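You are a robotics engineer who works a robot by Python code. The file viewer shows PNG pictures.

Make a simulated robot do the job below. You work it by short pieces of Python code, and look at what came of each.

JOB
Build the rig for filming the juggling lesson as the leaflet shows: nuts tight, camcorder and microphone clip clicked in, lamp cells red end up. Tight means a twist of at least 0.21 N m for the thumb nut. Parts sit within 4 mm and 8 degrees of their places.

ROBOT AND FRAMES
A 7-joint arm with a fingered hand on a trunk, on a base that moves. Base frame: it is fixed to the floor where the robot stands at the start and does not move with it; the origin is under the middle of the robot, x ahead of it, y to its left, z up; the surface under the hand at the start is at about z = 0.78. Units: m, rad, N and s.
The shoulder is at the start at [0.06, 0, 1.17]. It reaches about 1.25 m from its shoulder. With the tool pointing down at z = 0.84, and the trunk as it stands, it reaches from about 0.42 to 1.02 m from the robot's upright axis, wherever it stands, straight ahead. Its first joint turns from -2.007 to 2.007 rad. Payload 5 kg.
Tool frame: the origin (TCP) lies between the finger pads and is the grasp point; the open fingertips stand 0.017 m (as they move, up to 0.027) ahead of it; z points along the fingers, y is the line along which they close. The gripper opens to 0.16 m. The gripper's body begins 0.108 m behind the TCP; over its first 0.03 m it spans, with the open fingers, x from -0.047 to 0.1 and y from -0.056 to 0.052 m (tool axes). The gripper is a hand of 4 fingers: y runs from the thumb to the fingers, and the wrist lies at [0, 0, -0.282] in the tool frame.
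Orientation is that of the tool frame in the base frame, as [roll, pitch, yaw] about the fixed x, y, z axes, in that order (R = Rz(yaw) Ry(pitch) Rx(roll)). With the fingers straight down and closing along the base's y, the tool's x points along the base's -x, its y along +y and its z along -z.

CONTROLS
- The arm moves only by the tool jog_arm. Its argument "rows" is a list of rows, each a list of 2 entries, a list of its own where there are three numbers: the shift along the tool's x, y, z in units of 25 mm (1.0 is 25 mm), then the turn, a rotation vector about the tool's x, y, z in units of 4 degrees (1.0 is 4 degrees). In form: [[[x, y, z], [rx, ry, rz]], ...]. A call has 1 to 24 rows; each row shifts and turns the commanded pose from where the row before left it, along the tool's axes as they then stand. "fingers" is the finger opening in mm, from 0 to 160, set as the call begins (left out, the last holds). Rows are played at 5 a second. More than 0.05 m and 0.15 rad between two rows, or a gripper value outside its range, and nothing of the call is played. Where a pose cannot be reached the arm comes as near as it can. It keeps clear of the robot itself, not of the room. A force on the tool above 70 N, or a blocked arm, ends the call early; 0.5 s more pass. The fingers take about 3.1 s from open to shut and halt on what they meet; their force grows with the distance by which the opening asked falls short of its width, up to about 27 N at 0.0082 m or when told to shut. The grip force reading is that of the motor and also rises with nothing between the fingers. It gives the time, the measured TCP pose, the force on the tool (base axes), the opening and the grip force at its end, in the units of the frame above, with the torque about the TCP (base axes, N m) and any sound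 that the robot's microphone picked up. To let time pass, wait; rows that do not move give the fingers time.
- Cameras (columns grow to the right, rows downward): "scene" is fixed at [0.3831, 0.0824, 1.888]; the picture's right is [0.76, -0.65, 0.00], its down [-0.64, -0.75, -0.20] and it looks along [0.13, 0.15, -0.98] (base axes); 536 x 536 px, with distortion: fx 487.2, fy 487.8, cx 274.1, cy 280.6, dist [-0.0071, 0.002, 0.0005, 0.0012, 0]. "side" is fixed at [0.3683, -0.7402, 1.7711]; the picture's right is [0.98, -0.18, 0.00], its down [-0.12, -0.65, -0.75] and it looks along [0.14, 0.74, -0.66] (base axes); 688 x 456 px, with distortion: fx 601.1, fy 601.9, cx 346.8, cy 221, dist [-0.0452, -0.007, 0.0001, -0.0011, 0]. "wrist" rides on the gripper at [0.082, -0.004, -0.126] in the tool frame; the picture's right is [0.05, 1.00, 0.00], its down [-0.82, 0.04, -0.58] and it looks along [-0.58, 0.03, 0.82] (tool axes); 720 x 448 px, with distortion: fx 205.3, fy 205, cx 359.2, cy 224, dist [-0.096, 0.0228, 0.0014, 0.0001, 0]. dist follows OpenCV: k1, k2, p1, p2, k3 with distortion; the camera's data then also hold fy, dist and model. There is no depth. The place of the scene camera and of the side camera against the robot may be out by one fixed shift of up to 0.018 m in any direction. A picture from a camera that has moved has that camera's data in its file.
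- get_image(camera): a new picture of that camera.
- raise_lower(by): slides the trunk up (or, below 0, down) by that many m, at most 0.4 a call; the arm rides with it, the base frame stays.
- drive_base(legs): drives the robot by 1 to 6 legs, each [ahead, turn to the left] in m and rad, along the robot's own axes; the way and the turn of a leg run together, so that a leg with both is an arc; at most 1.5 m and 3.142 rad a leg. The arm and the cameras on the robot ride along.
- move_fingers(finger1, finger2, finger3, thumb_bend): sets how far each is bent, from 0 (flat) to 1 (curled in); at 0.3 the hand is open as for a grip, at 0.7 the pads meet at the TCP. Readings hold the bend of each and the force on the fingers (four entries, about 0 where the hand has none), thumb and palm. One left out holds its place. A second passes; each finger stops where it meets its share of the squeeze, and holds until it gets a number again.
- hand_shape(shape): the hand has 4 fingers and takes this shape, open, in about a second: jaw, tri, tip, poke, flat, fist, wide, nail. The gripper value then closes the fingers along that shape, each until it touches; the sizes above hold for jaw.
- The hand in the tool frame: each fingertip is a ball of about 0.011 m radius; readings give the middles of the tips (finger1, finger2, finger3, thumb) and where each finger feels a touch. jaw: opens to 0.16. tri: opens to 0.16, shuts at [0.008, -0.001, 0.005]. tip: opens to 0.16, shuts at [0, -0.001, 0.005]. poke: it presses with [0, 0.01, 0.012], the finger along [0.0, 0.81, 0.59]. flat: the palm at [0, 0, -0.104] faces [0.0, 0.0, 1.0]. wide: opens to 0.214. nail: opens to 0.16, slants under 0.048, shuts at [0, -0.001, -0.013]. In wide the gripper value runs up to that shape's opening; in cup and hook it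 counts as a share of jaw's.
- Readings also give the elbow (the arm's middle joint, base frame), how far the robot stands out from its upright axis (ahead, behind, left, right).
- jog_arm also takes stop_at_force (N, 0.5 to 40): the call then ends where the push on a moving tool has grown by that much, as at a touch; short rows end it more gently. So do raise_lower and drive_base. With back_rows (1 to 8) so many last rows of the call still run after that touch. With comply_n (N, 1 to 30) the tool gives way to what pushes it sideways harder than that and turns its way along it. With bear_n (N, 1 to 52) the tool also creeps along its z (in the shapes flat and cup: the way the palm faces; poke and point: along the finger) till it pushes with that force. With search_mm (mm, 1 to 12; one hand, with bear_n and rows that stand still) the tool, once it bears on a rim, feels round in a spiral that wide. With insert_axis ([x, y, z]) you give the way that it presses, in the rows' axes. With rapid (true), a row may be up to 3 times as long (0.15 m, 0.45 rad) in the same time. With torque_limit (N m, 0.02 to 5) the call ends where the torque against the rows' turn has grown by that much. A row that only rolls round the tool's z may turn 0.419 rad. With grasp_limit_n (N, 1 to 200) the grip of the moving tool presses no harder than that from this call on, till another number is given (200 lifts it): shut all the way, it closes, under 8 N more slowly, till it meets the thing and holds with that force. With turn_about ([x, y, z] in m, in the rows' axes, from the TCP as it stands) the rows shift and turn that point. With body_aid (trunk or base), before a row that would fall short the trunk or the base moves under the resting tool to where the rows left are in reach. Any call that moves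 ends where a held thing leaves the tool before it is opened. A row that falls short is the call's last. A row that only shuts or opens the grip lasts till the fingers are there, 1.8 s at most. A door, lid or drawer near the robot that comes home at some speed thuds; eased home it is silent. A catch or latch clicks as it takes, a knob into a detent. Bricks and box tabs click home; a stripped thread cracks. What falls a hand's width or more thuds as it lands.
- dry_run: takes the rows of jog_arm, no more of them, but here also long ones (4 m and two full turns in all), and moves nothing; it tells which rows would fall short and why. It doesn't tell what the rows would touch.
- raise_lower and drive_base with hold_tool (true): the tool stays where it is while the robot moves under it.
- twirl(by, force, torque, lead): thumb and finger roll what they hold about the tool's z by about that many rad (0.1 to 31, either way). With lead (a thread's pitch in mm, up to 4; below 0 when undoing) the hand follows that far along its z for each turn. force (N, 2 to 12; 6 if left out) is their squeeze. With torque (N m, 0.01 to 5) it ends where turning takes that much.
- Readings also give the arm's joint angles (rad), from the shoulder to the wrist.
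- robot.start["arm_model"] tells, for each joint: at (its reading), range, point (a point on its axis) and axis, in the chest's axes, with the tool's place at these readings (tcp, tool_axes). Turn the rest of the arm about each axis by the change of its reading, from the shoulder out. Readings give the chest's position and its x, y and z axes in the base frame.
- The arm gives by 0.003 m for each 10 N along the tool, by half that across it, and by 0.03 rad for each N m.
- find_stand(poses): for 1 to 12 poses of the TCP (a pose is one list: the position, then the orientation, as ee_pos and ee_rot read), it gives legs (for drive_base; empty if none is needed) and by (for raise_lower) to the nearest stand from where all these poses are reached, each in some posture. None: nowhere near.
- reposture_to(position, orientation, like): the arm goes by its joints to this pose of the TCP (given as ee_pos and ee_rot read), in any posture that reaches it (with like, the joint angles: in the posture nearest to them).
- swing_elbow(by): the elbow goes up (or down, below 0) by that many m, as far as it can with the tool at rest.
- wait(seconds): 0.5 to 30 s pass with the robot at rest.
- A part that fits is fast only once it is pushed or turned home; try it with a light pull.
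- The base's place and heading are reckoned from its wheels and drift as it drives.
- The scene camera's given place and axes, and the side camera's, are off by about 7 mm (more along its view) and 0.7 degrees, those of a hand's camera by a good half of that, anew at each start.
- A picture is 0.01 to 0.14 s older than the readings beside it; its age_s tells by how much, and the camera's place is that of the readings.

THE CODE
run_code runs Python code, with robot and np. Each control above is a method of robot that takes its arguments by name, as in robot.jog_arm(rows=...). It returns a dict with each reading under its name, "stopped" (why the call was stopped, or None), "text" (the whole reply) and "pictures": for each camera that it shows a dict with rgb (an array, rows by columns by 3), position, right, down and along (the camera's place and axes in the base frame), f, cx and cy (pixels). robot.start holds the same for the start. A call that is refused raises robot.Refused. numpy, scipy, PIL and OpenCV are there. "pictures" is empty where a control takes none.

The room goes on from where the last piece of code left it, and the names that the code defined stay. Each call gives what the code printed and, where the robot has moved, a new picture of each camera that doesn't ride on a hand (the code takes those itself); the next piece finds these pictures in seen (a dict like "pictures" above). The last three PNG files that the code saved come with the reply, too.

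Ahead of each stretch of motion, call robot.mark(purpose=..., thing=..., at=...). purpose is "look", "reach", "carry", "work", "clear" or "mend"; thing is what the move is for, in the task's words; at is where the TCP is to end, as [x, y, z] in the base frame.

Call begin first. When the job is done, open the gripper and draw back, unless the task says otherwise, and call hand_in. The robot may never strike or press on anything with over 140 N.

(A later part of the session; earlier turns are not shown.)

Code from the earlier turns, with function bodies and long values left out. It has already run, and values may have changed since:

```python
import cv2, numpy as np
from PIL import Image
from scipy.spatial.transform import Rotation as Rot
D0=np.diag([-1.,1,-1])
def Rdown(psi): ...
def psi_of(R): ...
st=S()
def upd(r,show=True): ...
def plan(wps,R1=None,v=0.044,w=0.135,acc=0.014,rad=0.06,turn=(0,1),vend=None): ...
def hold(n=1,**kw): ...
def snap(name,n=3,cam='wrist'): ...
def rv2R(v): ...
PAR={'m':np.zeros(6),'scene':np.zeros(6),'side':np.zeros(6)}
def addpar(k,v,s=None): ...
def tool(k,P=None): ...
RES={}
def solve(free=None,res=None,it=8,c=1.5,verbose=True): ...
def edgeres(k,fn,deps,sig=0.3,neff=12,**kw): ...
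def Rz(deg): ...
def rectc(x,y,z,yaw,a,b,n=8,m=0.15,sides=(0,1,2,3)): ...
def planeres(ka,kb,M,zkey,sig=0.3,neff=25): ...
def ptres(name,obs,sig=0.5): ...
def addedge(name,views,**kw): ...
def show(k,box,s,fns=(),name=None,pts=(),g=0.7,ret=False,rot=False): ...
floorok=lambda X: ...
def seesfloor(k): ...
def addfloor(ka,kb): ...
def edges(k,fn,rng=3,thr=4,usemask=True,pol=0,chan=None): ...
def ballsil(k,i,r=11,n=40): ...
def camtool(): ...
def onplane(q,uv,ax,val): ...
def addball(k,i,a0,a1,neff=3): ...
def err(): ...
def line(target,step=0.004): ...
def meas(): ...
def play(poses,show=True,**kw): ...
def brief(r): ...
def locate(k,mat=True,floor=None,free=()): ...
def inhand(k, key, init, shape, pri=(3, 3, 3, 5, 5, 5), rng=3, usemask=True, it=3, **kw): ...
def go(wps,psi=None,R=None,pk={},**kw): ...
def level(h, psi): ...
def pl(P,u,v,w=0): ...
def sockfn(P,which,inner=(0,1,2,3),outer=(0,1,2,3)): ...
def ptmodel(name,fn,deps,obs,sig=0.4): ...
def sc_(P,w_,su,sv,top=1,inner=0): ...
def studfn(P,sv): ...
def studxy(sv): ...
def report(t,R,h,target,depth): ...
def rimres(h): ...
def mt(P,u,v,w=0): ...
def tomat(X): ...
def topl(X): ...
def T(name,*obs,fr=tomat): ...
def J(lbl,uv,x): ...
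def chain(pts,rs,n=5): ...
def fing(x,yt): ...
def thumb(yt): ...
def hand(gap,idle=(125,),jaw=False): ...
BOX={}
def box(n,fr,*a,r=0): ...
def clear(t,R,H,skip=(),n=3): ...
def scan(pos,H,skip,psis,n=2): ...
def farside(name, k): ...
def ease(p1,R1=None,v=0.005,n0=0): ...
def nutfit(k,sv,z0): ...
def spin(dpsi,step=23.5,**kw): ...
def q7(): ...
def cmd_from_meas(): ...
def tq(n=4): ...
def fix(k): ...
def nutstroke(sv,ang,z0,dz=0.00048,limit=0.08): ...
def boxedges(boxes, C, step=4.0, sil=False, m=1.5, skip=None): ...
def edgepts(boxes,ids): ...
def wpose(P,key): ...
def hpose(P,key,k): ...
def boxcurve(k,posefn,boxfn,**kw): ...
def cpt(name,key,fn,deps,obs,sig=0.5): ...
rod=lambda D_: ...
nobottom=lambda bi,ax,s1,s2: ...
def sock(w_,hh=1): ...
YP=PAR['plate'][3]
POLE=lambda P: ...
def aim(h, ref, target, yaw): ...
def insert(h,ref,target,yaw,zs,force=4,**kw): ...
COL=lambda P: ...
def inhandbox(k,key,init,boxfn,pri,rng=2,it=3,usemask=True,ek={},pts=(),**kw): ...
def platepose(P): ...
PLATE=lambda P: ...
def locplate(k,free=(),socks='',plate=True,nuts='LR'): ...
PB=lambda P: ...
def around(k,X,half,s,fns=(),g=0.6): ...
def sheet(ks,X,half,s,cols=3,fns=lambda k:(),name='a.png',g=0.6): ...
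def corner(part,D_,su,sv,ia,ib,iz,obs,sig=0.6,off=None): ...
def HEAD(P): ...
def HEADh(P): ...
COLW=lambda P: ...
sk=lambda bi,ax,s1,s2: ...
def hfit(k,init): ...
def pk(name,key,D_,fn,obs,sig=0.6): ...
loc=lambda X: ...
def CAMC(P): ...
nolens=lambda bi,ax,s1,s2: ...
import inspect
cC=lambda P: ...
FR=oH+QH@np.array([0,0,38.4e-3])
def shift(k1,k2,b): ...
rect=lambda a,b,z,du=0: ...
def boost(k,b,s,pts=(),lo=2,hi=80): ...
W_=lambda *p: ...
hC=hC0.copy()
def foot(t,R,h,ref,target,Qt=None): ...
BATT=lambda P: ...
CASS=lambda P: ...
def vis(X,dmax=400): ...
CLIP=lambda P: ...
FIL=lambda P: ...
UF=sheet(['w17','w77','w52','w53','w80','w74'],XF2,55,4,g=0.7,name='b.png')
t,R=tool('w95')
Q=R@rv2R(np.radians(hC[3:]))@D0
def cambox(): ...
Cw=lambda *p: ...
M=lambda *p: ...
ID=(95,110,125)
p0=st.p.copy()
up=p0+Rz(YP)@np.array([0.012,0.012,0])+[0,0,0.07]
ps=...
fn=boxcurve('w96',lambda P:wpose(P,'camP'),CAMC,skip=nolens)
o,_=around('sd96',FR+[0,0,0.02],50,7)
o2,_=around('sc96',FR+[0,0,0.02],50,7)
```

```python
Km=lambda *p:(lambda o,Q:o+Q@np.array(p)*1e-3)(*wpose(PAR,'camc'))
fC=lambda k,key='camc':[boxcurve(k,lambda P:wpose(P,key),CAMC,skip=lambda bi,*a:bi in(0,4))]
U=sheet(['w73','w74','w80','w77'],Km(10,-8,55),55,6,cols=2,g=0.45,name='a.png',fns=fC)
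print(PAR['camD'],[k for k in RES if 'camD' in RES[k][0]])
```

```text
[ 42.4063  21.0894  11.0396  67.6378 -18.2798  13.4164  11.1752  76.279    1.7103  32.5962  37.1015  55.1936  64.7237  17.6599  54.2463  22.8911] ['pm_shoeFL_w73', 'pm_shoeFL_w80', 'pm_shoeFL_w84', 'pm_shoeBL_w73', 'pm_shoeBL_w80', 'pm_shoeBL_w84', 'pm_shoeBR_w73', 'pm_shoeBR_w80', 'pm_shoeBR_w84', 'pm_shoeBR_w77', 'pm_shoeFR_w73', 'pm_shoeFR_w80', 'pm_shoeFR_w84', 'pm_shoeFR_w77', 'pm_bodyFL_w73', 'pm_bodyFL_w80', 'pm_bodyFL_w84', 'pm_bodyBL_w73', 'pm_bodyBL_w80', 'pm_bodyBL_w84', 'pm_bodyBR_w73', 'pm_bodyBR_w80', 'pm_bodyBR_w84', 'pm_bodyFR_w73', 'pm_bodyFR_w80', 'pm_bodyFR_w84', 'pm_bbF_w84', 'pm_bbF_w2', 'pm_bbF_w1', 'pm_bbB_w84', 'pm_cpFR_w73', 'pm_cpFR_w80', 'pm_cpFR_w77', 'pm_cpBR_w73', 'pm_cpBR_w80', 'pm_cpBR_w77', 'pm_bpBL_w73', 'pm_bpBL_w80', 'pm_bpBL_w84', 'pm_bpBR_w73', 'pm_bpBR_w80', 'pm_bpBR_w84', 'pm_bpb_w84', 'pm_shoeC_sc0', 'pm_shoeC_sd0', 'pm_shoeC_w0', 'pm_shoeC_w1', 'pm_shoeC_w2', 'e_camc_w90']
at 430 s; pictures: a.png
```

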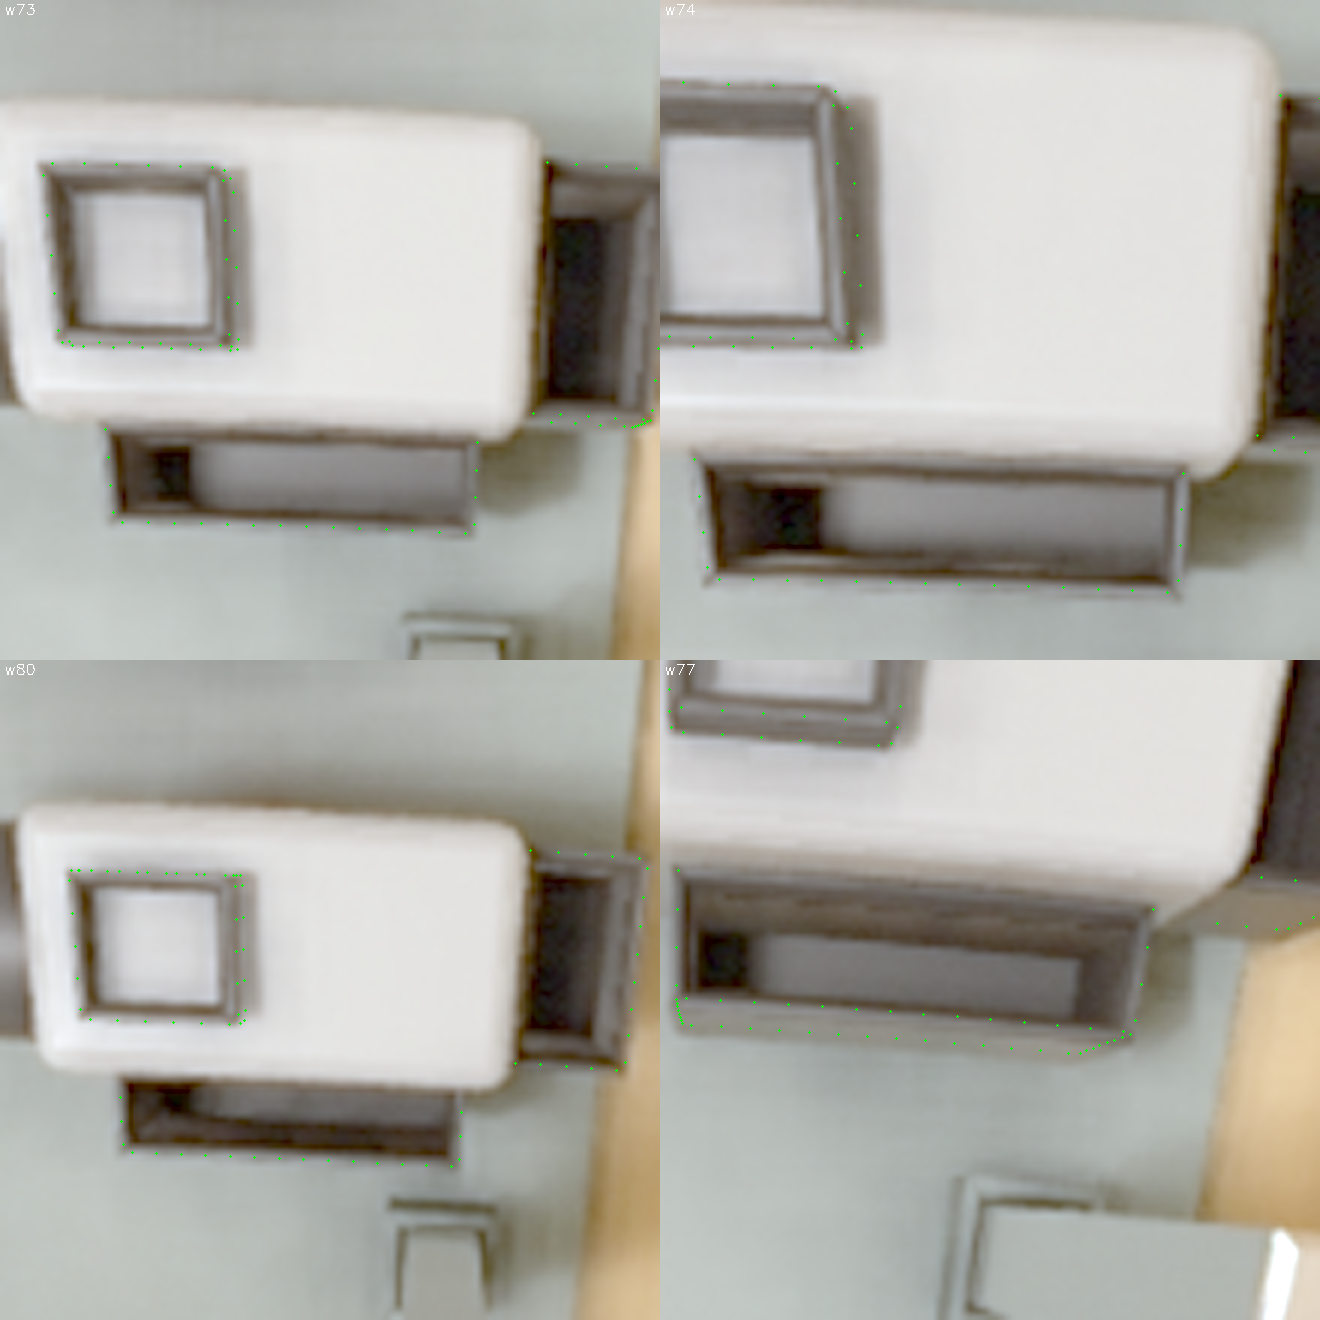

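```python
addpar('kpD',[1.7,-29.5,32.6,7.6,55.2])
for nm,(su,sv),obs in [('q0',(-1,1),{'w74':(693,452),'w77':(672,868),'w73':(106,428)}),('q1',(1,1),{'w74':(1190,470),'w77':(1153,905),'w73':(478,438)}),('q2',(1,-1),{'w74':(1182,600),'w77':(1131,1035),'w73':(471,535),'w80':(458,1168)}),('q3',(-1,-1),{'w74':(706,584),'w77':(676,998),'w73':(113,521),'w80':(121,1151)})]:
    pk(nm,'camc','kpD',lambda D,su=su,sv=sv:[D[0]+su*D[2],D[1]+sv*D[3],D[4]],obs)
solve(free=['kpD']); print(PAR['kpD'],solve.sd)
def fitw(k,key,boxfn,rng=2.5,ek={},free=(),it=2,neff=25,deps=(),**kw):
    for i in range(it):
        RES[f'e_{key}_{k}']=edgeres(k,boxcurve(k,lambda P:wpose(P,key),boxfn,**ek),[key,*deps],rng=rng,neff=neff,**kw)
        solve(free=[key,*free],verbose=False)
    r=RES[f'e_{key}_{k}'][1](PAR)[0]; print(key,PAR[key].round(2),solve.sd[key].round(2),'n',len(r),'med',np.median(np.abs(r)).round(2))
sharp=lambda bi,*a:bi in(0,4)
addpar('camP',PAR['camP'],[1.5,1.5,0.4,1.5,0.4,0.4])
fitw('w96','camP',CAMC,ek=dict(skip=sharp,sil=True)); print(topl(PAR['camP'][:3]*1e-3))
show('w96',(300,100,400,240),8,fns=fC('w96','camP'),name='a.png',g=0.5);
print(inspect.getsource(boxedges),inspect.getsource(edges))
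```

```text
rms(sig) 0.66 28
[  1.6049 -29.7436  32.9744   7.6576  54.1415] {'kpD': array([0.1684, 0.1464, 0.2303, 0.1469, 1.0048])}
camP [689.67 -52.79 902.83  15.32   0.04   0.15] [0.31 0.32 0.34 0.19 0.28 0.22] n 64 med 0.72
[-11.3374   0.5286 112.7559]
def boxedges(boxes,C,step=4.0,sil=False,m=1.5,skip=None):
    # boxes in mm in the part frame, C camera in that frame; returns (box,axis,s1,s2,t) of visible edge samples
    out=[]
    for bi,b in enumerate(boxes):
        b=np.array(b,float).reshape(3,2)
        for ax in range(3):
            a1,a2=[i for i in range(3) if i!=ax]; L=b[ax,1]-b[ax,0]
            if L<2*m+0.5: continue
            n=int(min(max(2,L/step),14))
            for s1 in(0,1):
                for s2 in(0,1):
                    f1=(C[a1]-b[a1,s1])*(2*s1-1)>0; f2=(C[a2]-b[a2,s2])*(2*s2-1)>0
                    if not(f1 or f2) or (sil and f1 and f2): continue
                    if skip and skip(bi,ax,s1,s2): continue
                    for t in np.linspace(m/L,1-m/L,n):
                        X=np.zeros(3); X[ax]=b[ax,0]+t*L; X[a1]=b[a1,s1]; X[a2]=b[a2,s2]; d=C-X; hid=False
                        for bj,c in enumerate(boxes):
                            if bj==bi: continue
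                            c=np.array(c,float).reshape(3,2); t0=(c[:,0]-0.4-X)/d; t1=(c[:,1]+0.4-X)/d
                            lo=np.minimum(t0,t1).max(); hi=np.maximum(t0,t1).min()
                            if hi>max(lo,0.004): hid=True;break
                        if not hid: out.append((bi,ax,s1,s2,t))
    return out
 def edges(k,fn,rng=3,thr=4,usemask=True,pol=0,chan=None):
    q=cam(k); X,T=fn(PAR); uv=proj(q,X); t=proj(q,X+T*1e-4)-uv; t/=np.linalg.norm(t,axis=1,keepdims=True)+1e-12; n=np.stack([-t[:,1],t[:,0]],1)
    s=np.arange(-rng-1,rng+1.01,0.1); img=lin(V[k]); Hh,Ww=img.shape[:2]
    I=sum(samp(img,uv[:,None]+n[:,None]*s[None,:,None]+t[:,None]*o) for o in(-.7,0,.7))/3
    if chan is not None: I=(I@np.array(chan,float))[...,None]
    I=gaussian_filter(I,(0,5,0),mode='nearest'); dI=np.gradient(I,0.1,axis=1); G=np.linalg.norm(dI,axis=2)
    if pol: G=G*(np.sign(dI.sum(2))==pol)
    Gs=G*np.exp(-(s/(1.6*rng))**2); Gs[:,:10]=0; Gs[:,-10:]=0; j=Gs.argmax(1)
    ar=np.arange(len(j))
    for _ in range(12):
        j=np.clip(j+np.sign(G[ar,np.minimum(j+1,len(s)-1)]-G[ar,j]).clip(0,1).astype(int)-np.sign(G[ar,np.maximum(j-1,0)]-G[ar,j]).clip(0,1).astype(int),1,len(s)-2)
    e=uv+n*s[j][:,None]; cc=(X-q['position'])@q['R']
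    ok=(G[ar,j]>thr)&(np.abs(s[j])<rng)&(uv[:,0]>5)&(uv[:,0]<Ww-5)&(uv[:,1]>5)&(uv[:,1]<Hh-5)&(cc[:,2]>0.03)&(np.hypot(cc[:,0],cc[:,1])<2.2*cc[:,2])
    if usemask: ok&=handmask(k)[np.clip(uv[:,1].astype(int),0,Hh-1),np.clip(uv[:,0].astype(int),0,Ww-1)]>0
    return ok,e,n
at 430 s; pictures: a.png
```

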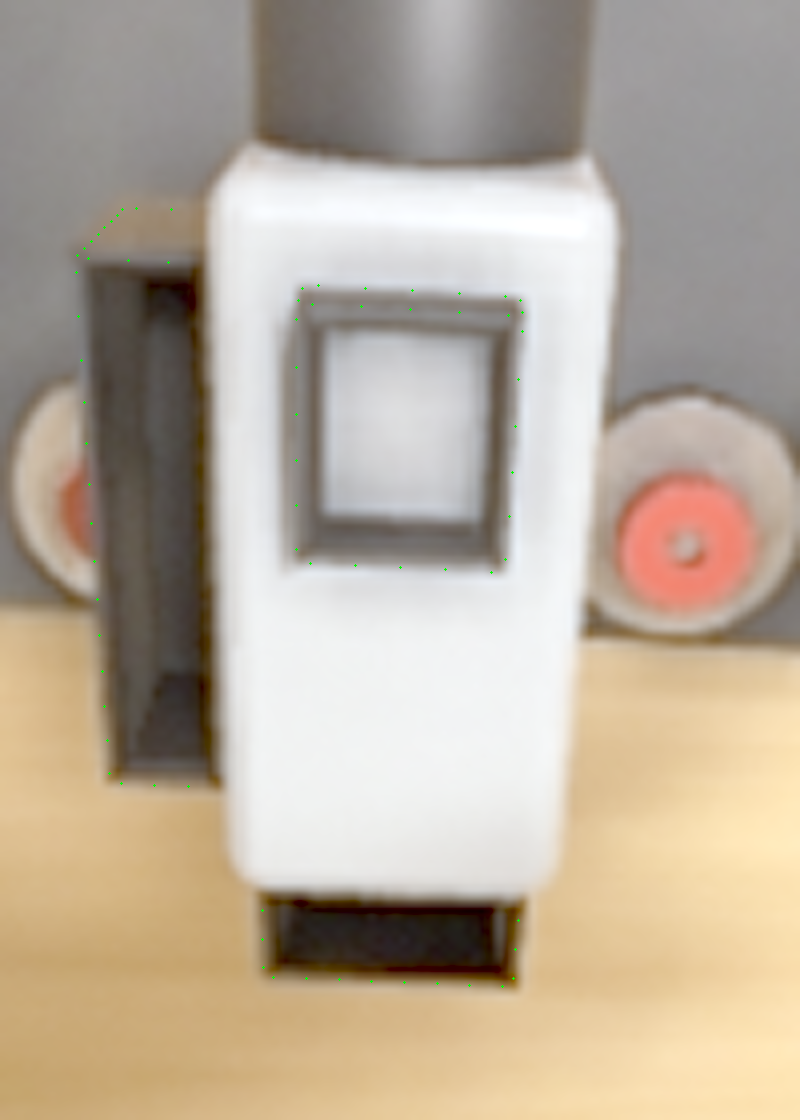

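```python
cambox()
def Rt(psi,a=2.2): return Rdown(psi)@rv2R([-np.radians(a),0,0])
def grasp_pose(X,psi,a=2.2):  # X = wanted middle between the ball centres
    R=Rt(psi,a); return np.array(X)-R@np.array([0,-0.0,0.005])-R@np.array([0,-0.0007,0]),R
Bm=lambda *p:(lambda o,Q:o+Q@np.array(p)*1e-3)(*wpose(PAR,'batt'))
tg,Rg=grasp_pose(Bm(0,0,47.5),14.2); print(tomat(tg))
print(clear(tg,Rg,hand(38,ID),('batt','batth'),4))
fix('w96')
robot.mark(purpose='reach',thing='battery',at=list(tg))
hv=tg+[0,0,0.028]
r=go([np.r_[st.p[:2]+(hv-st.p)[:2]*0.3,1.02],np.r_[hv[:2],0.97],hv],R=Rg,pk=dict(rad=0.12,v=0.048,acc=0.015,vend=0.01),fingers=40)
snap('w97'); locate('w97'); t,R=tool('w97'); print('tcp-hover (u,v,w)',((t-hv)@Rz(13.7)*1e3).round(1),psi_of(R),np.degrees(R[:2,2]))
show('w97',(180,40,540,330),3.5,fns=[boxcurve('w97',lambda P:wpose(P,'batt'),BATT)],name='a.png');
```

```text
[-29.8861   6.0135  52.5232]
[(np.float64(3.3), 'cell4', 'f2'), (np.float64(4.5), 'cell3', 'f3'), (np.float64(8.6), 'cass', 'th'), (np.float64(20.8), 'cell2', 'f3')]
t=434.8 pos=[0.4589 0.5502 0.8628] psi=14.31 tilt=[-0.28  1.8 ] F=[-0.6, 0.1, 0.1] T=[0.02, -0.02, -0.01] gap=0.04 grip=0.1 ff=[0.0, 0.0, 0.0, 0.0, 0.0, 0.1]
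tcp-hover (u,v,w) [ 1.4 -0.6 -5.2] 14.277378795901821 [-0.3142  1.6715]
at 435 s; pictures: scene, side, a.png
```

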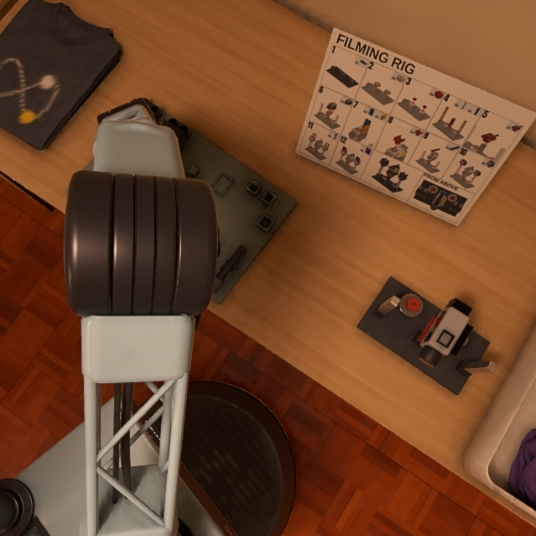

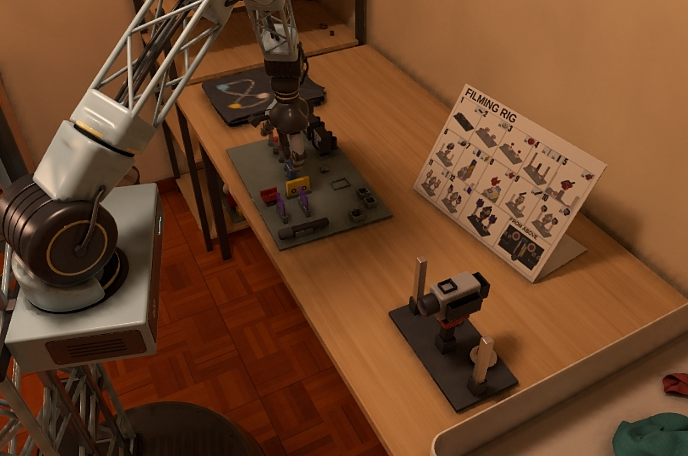

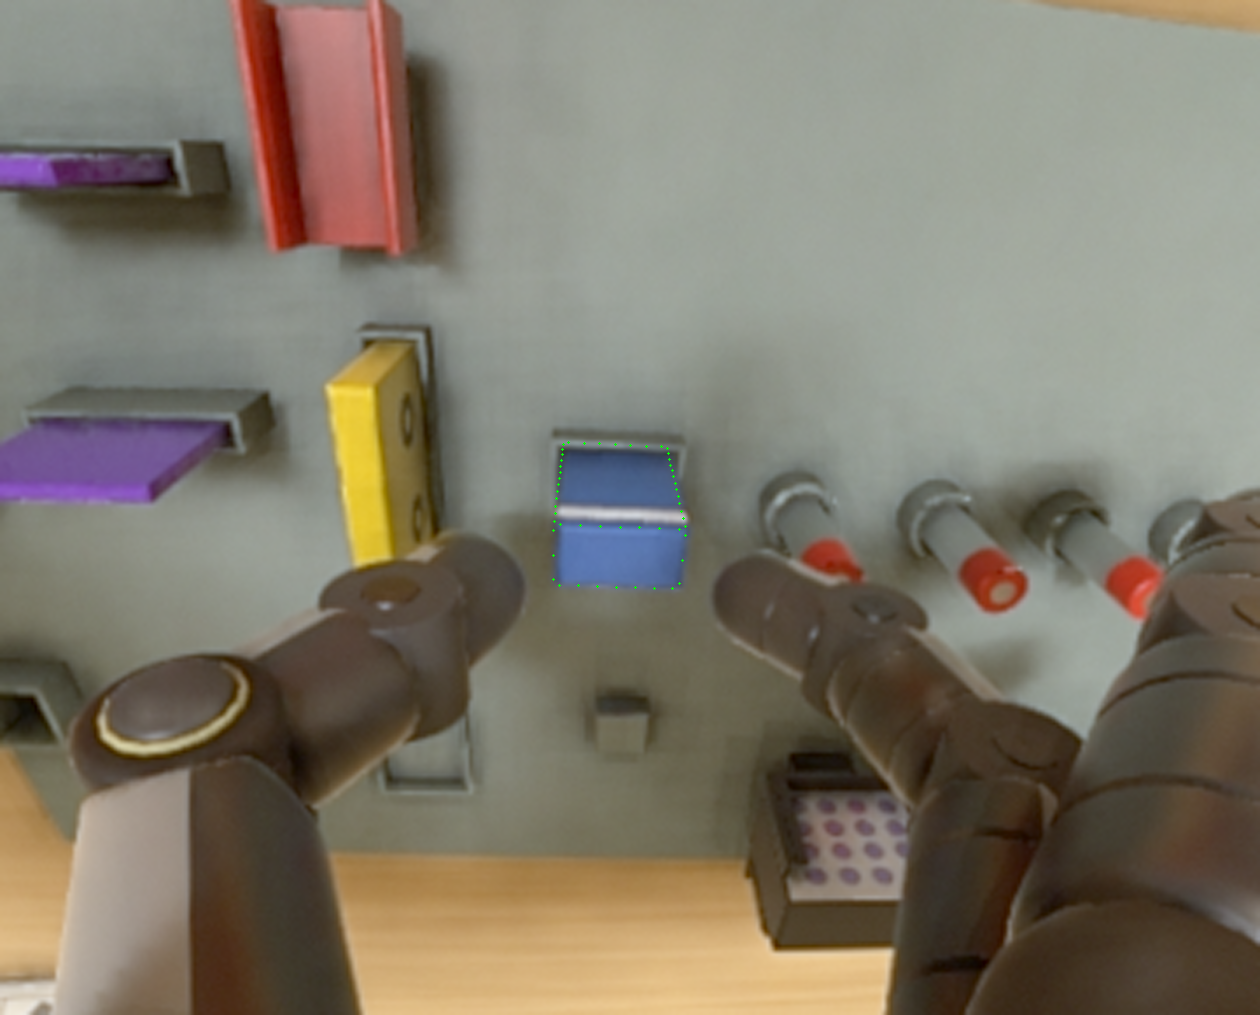

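```python
fix('w97')
robot.mark(purpose='reach',thing='battery',at=list(tg))
r=play(ease(tg,Rg,v=0.006,n0=2))
snap('w98',2); locate('w98'); t,R=tool('w98'); print('tcp-tg',((t-tg)@Rz(13.7)*1e3).round(1),psi_of(R),np.degrees(R[:2,2]))
r=hold(3,fingers=15,grasp_limit_n=14)
snap('w99',2); locate('w99'); t,R=tool('w99'); print('tcp-tg',((t-tg)@Rz(13.7)*1e3).round(1),psi_of(R),np.degrees(R[:2,2]))
def hof(k,key):
    t,R=tool(k); o,Q=wpose(PAR,key); return np.r_[R.T@(o-t)*1e3, np.degrees(Rot.from_matrix(R.T@Q@D0.T).as_rotvec())]
hB0=hof('w99','batt'); print(hB0)
show('w99',(220,100,500,330),4.5,fns=[boxcurve('w99',lambda P:wpose(P,'batt'),BATT)],name='a.png');
```

```text
t=436.0 pos=[0.4565 0.5491 0.8399] psi=14.19 tilt=[-0.45  2.46] F=[0.6, -1.0, -0.6] T=[-0.01, -0.02, -0.01] gap=0.04 grip=0.0 ff=[0.0, 0.0, 0.0, 0.1, 0.0, 0.0]
tcp-tg [-1.  -0.7  1.1] 14.233970954986445 [-0.3977  2.4294]
t=437.7 pos=[0.4564 0.5492 0.84  ] psi=14.19 tilt=[-0.5   2.45] F=[-1.2, -0.4, -0.5] T=[0.0, 0.01, -0.02] gap=0.0254 grip=14.2 ff=[0.0, 12.3, 0.0, 0.0, 12.3, 0.1] || mean force: [0.15, -0.01, 0.2] | touch: [-, [0.0003, 0.0155, 0.0054], -, [0.0002, -0.0151, 0.0036]]
tcp-tg [-1.1 -0.7  1.5] 14.267346445305922 [-0.397   2.4156]
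[-0.918  -2.1122 53.9569  2.4495  0.1689  0.3303]
at 438 s; pictures: scene, side, a.png
```

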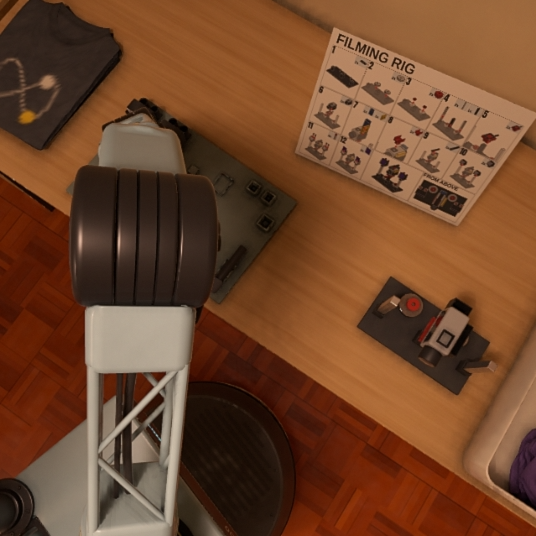

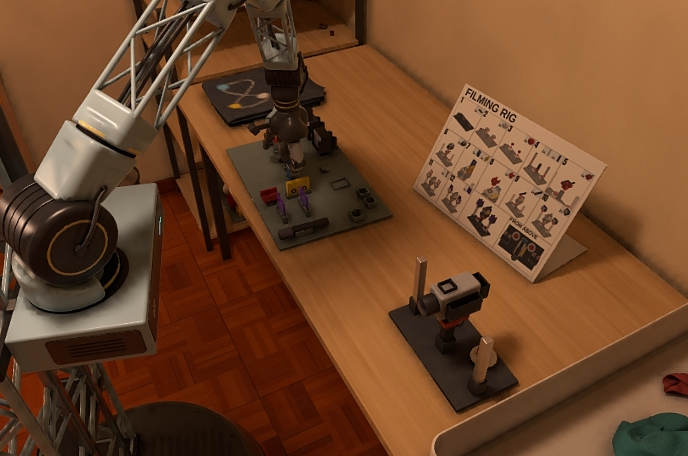

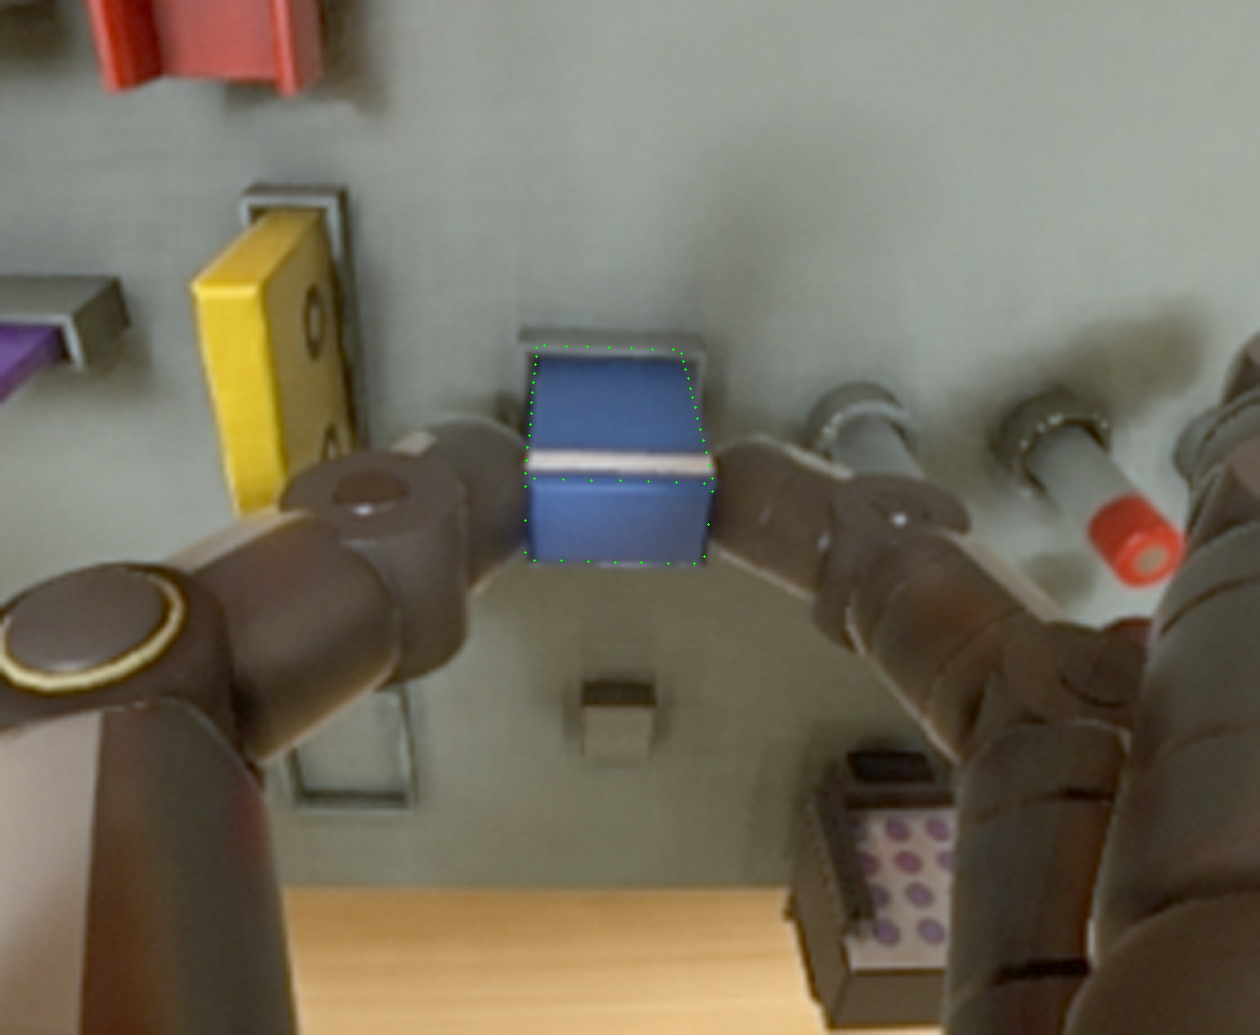

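```python
def carry(hv,Rh,zc,lift=(0.003,0.008,0.016),rad=0.11,zc2=None,via=(),**kw):
    p0=st.p.copy(); sv=(st.p.copy(),st.R.copy())
    ps=[(p0+[0,0,z],st.R) for z in lift]
    if ps: st.p=ps[-1][0]
    for v,acc in((0.046,0.014),(0.0495,0.016),(0.0495,0.02)):
        q=plan([np.r_[p0[:2],zc],*via,np.r_[hv[:2],zc2 or zc],hv],Rh,v=v,acc=acc,rad=rad,turn=kw.get('turn',(0.15,0.85)),vend=kw.get('vend',0.009),w=0.148)
        if len(ps)+len(q)<=24: break
    st.p,st.R=sv; print('rows',len(ps)+len(q)); return ps+q
fix('w99')
BP=Cw(54,0,54.2); yC=PAR['camP'][3]
hv,Rh=aim(hB0,[0,0,0],Cw(55,0,54.2+21),yC)
robot.mark(purpose='carry',thing='battery',at=list(aim(hB0,[0,0,0],Cw(54,0,25),yC)[0]))
ps=carry(hv,Rh,1.065)
print([ (topl(p).round(0).tolist()) for p,_ in ps[-8:]])
r=play(ps)
snap('w100'); locplate('w100'); t,R=tool('w100')
hB=inhandbox('w100','h100',hB0,BATT,[1,1,.3,1.5,3,1.5],rng=2.5,ek=dict(sil=True),chan=[-1,0,1],thr=3)
foot(t,R,hB,[0,0,0],BP)
show('w100',(260,80,460,280),6,fns=['h100']+fC('w100','camP'),name='a.png');
```

```text
rows 24
[[4.0, 201.0, 275.0], [13.0, 154.0, 275.0], [22.0, 108.0, 275.0], [30.0, 65.0, 274.0], [37.0, 31.0, 271.0], [42.0, 6.0, 265.0], [43.0, 1.0, 250.0], [43.0, 1.0, 242.0]]
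t=442.9 pos=[ 0.7407 -0.0385  1.0334] psi=15.43 tilt=[-0.9   2.16] F=[0.0, -0.6, -1.1] T=[-0.01, 0.0, -0.01] gap=0.0254 grip=13.9 ff=[0.0, 12.2, 0.0, 0.0, 12.2, 0.1] || touch: [-, [-0.0006, 0.0148, 0.0067], -, [0.0006, -0.015, 0.0039]]
h100 [-1.44 -2.06 53.88  3.05  0.34  0.46] [0.16 0.18 0.28 0.35 0.24 0.58] n 31 med 0.33
ref-target (u,v,w) mm [ 0.3  0.4 22.1] tilt [0.5 0.8] yaw 15.0 tcp-cmd [-0.9  0.2  1.1]
at 443 s; pictures: scene, side, a.png
```

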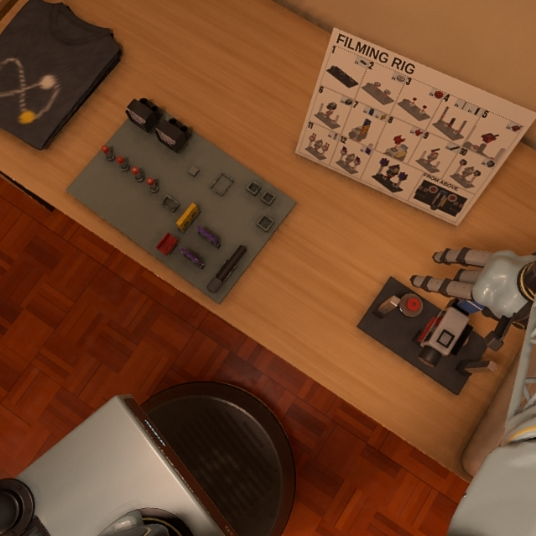

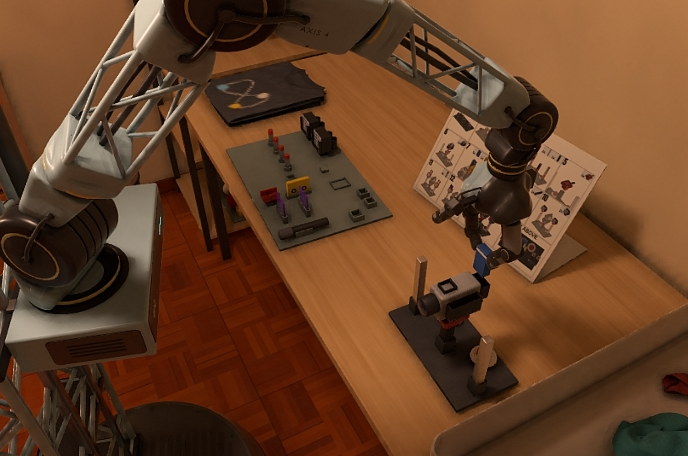

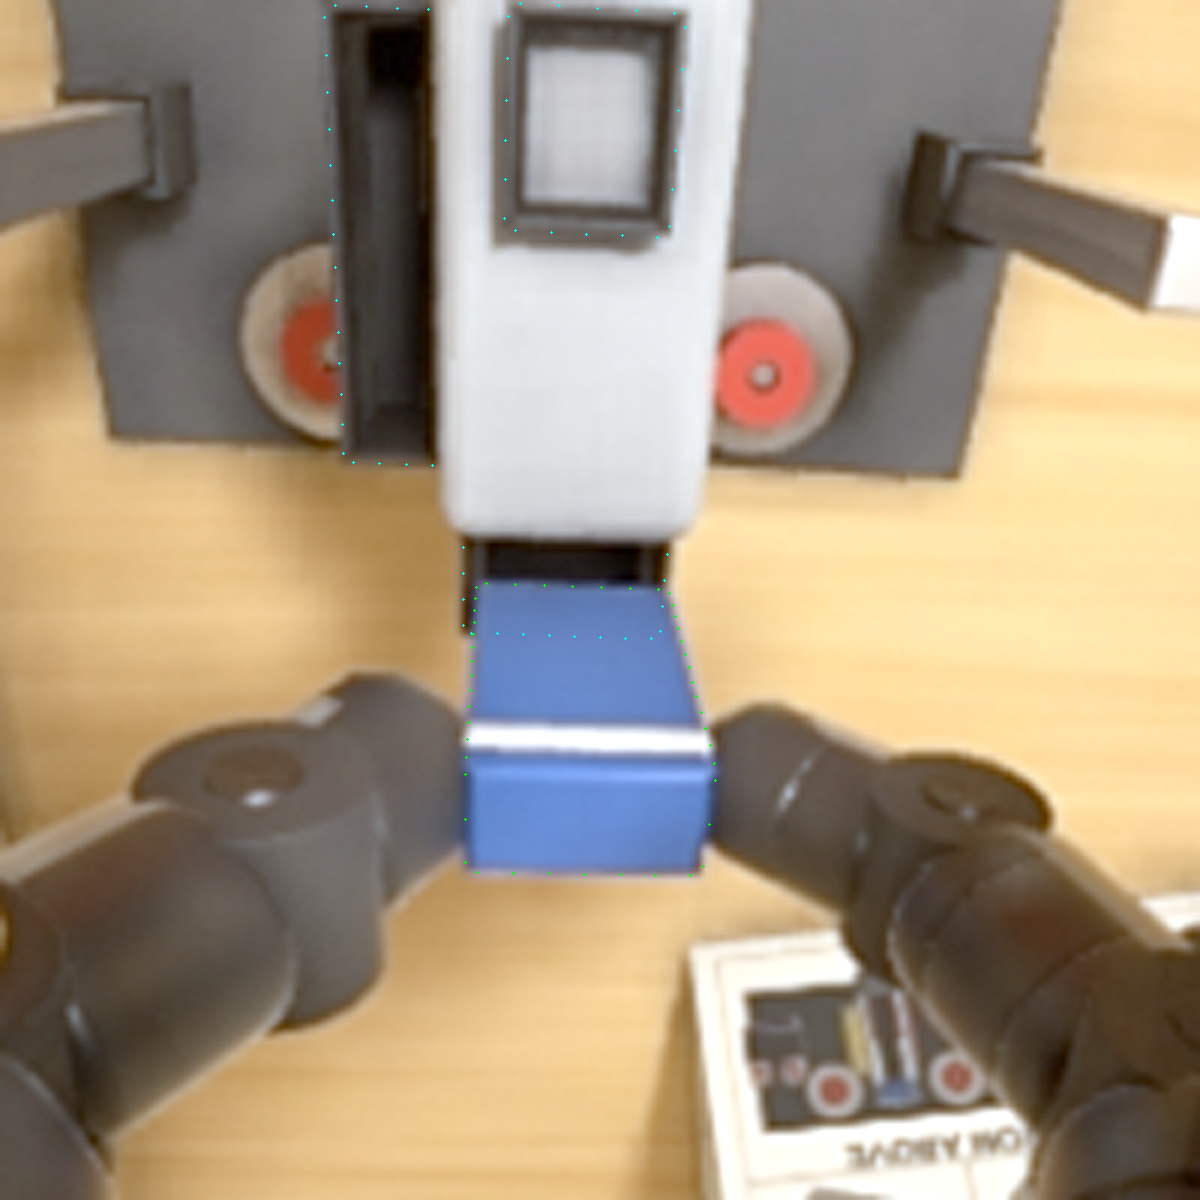

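```python
def localcam(k,key='camL',base='camP',**kw):
    addpar(key,PAR[base],[1.5,1.5,0.2,1.0,0.2,0.2])
    for kk in [x for x in RES if x.startswith(f'e_{key}_')]: RES.pop(kk)
    fitw(k,key,CAMC,ek=dict(skip=kw.pop('skip',sharp),sil=True),**kw); print('local-base',((PAR[key][:3]-PAR[base][:3])@Rz(YP)).round(2))
    return lambda *p:(lambda o,Q:o+Q@np.array(p)*1e-3)(*wpose(PAR,key))
CL=localcam('w100',skip=lambda bi,ax,s1,s2: bi in(0,4) or (bi==3 and ax==1))
BP=CL(54,0,54.2); t,R=tool('w100'); foot(t,R,hB,[0,0,0],BP)
fix('w100')
robot.mark(purpose='carry',thing='battery',at=list(aim(hB,[0,0,0],BP-[0,0,0.029],yC)[0]))
r,p=insert(hB,[0,0,0],BP,PAR['camL'][3],[11,6,2,-1,-4,-8,-13,-18,-23,-27,-30,-33,-36],force=3)
snap('w101'); locplate('w101'); t,R=tool('w101')
hB1=inhandbox('w101','h101',hB,lambda P:[(-7.9,7.9,-15,15,30,55)],[1,1,.5,1.5,3,1.5],rng=2.5,ek=dict(sil=True),chan=[-1,0,1],thr=3)
foot(t,R,hB,[0,0,0],BP)
show('w101',(260,80,460,280),6,fns=['h101']+fC('w101','camP'),name='a.png');
```

```text
camL [689.71 -52.07 902.75  15.42   0.21   0.07] [0.24 0.22 0.19 0.17 0.18 0.18] n 43 med 1.56
local-base [ 0.23  0.69 -0.08]
ref-target (u,v,w) mm [ 0.2 -0.2 22.1] tilt [0.5 0.8] yaw 15.0 tcp-cmd [-0.9  0.2  1.1]
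t=446.3 pos=[ 0.7423 -0.0395  0.9799] psi=15.71 tilt=[-0.15  3.09] F=[1.4, -1.0, 0.7] T=[-0.02, 0.02, 0.0] gap=0.0256 grip=14.6 ff=[0.0, 12.4, 0.0, 0.0, 12.8, 0.0] || touch: [-, [-0.0003, 0.015, 0.0061], -, [0.0003, -0.0149, 0.004]] | stopped in row 14: the force on the tool changed by as much as was asked; the commanded pose now lies on the row's line, as far along as the tool got
depth mm 31.2
h101 [-1.43 -1.41 53.85  4.1   0.46  0.55] [0.93 0.67 0.5  1.04 1.16 1.15] n 6 med 0.04
ref-target (u,v,w) mm [  1.5  -1.2 -31.4] tilt [-0.3 -0. ] yaw 15.3 tcp-cmd [ 1.5 -0.9 -0.2]
at 446 s; pictures: scene, side, a.png
```

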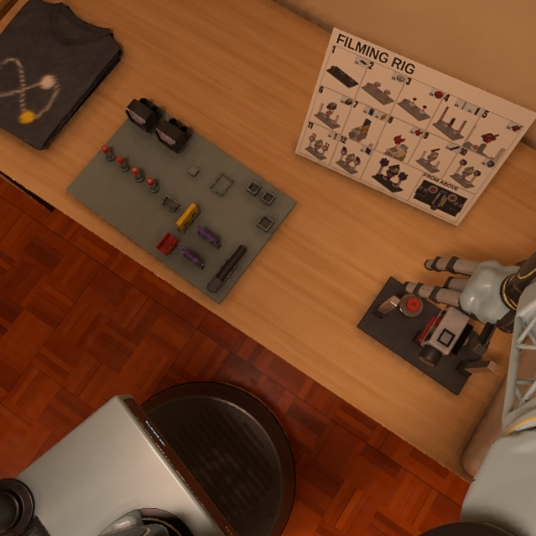

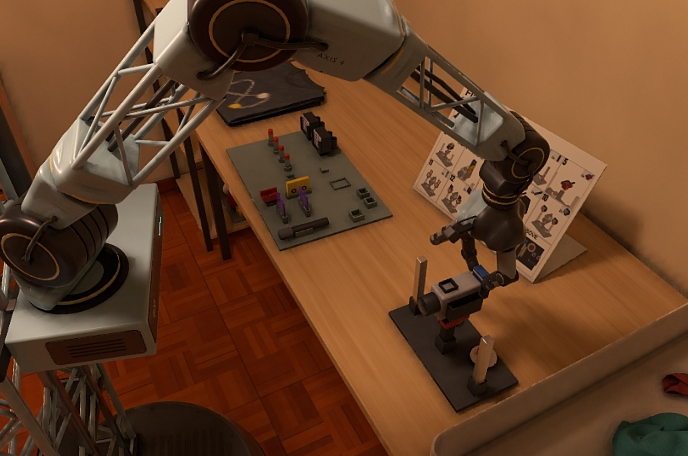

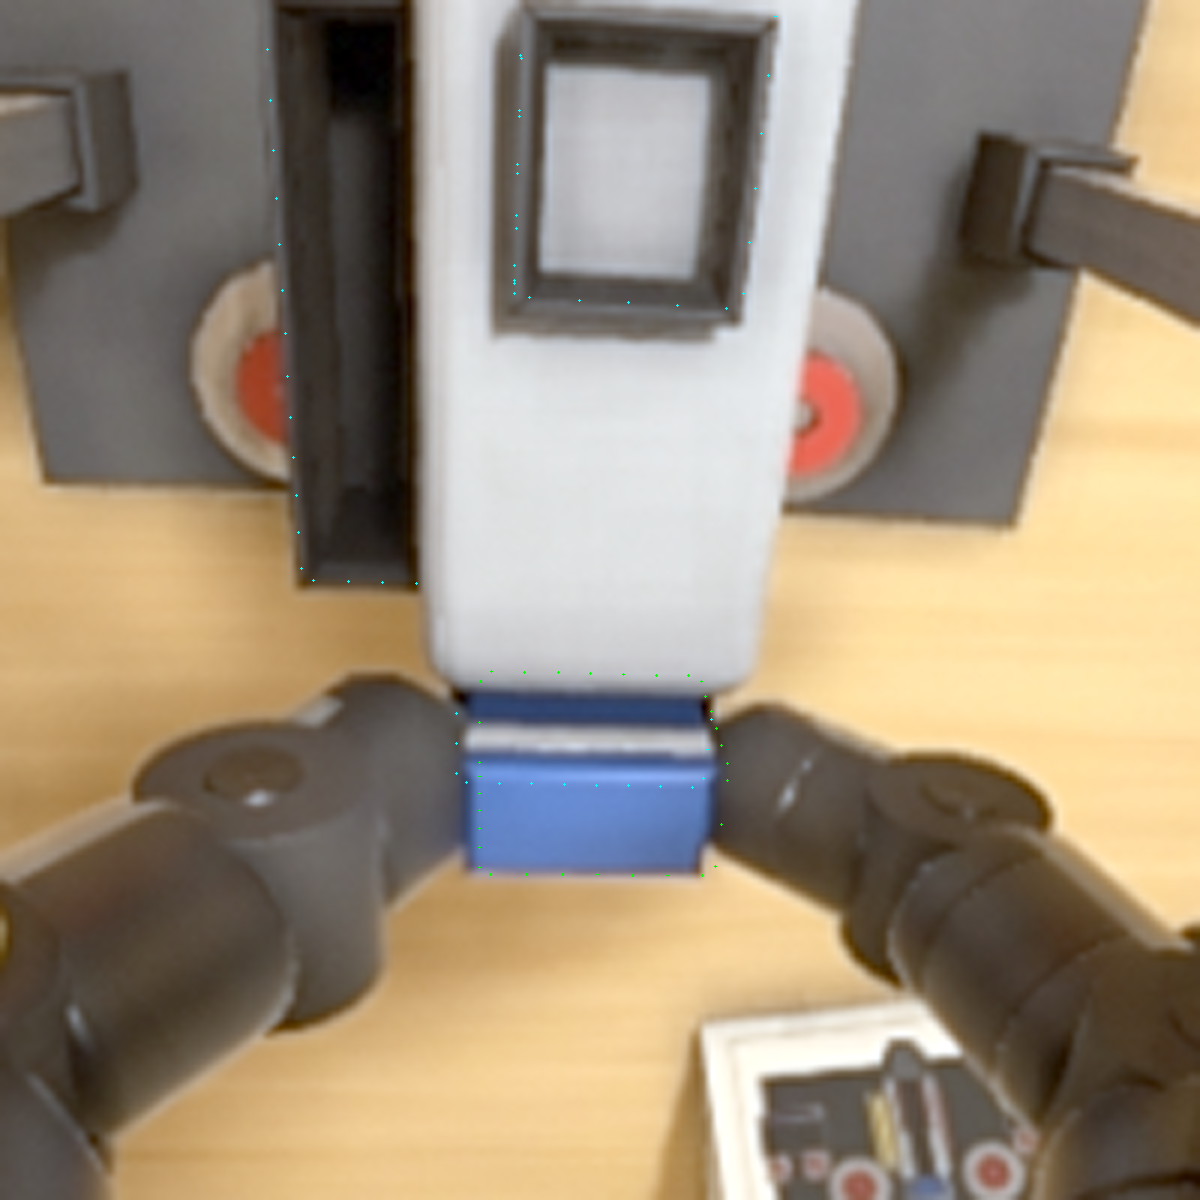

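```python
fix('w101'); BOX.pop('batt')
c=topl(PAR['camP'][:3]*1e-3); box('battP','pl',c[0]+46,c[0]+62,c[1]-15,c[1]+15,c[2]+24,c[2]+79)
Ks=lambda *p:(lambda o,Q:o+Q@np.array(p)*1e-3)(*wpose(PAR,'cass'))
tg,Rg=grasp_pose(Ks(10.5,0,41.5),PAR['cass'][3],2.8); print(tomat(tg))
print(clear(tg,Rg,hand(20,ID),('cass','cassh'),4)); hv=tg+[0,0,0.031]; print(clear(hv,Rg,hand(40,ID),(),4))
def leave(hv,Rh,zc,n0=2,lift=(0.003,0.012,0.028),rad=0.11,**kw):
    p0=st.p.copy(); sv=(st.p.copy(),st.R.copy())
    ps=[(p0,st.R)]*n0+[(p0+[0,0,z],st.R) for z in lift]; st.p=ps[-1][0]
    for v,acc in((0.046,0.018),(0.0495,0.02),(0.0495,0.028)):
        q=plan([np.r_[p0[:2],zc],*kw.get('via',()),np.r_[hv[:2],kw.get('zc2',zc)],hv],Rh,v=v,acc=acc,rad=rad,turn=kw.get('turn',(0.1,0.85)),vend=kw.get('vend',0.011),w=0.148)
        if len(ps)+len(q)<=24: break
    st.p,st.R=sv; print('rows',len(ps)+len(q)); return ps+q
def check(ps,H,skip=(),n=3):
    out=[]
    for i in range(1,len(ps)):
        for f in (0,0.25,0.5,0.75):
            c=clear(ps[i-1][0]*(1-f)+ps[i][0]*f,ps[i][1],H,skip,1)[0]; out.append((float(c[0]),c[1],c[2],i))
    best={}
    for o in sorted(out): best.setdefault(o[1],o)
    print(sorted(best.values())[:n])
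ps=leave(hv,Rg,1.04,zc2=0.99); check(ps,hand(40,ID),n=6)
```

```text
[-24.6002 -54.0167  46.5363]
[(np.float64(6.1), 'filtA', 'th'), (np.float64(12.9), 'cell4', 'f3'), (np.float64(22.7), 'batth', 'f2'), (np.float64(32.2), 'cell3', 'f3')]
[(np.float64(11.6), 'filtA', 'th'), (np.float64(23.4), 'cass', 'th'), (np.float64(27.6), 'cell4', 'f3'), (np.float64(47.6), 'batth', 'f2')]
rows 23
[(4.2, 'battP', 'f2', 1), (12.9, 'filtA', 'th', 22), (67.9, 'poleL', 'th', 9)]
at 446 s; pictures: none, as the robot has not moved
```

```python
robot.mark(purpose='reach',thing='cassette',at=list(tg))
r=play(ps,fingers=40)
snap('w102'); locate('w102'); t,R=tool('w102'); print('tcp-hover (u,v,w)',((t-hv)@Rz(13.7)*1e3).round(1),psi_of(R),np.degrees(R[:2,2]))
show('w102',(180,40,540,330),3.5,fns=[boxcurve('w102',lambda P:wpose(P,'cass'),CASS),boxcurve('w102',lambda P:wpose(P,'clip'),CLIP),boxcurve('w102',lambda P:wpose(P,'filA'),FIL),boxcurve('w102',lambda P:wpose(P,'filB'),FIL)],name='a.png');
def rigview(n,X=None,half=50,s=7,name='b.png',fns=lambda k:()):
    X=FR+[0,0,0.03] if X is None else X
    snap('sd%d'%n,3,'side'); snap('sc%d'%n,3,'scene'); o,_=around('sd%d'%n,X,half,s,fns('sd%d'%n)); o2,_=around('sc%d'%n,X,half,s,fns('sc%d'%n)); Image.fromarray(np.hstack([o,o2])).save(name)
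rigview(102)
```

```text
t=452.2 pos=[0.4752 0.4934 0.8629] psi=13.26 tilt=[-0.85  2.84] F=[-0.1, -0.8, 0.5] T=[-0.01, 0.01, -0.03] gap=0.0407 grip=0.0 ff=[0.0, 0.0, 0.0, 0.0, 0.0, 0.1]
tcp-hover (u,v,w) [-1.1 -0.3 -0.3] 13.220276137962857 [-0.8507  2.7016]
at 452 s; pictures: scene, side, a.png, b.png
```

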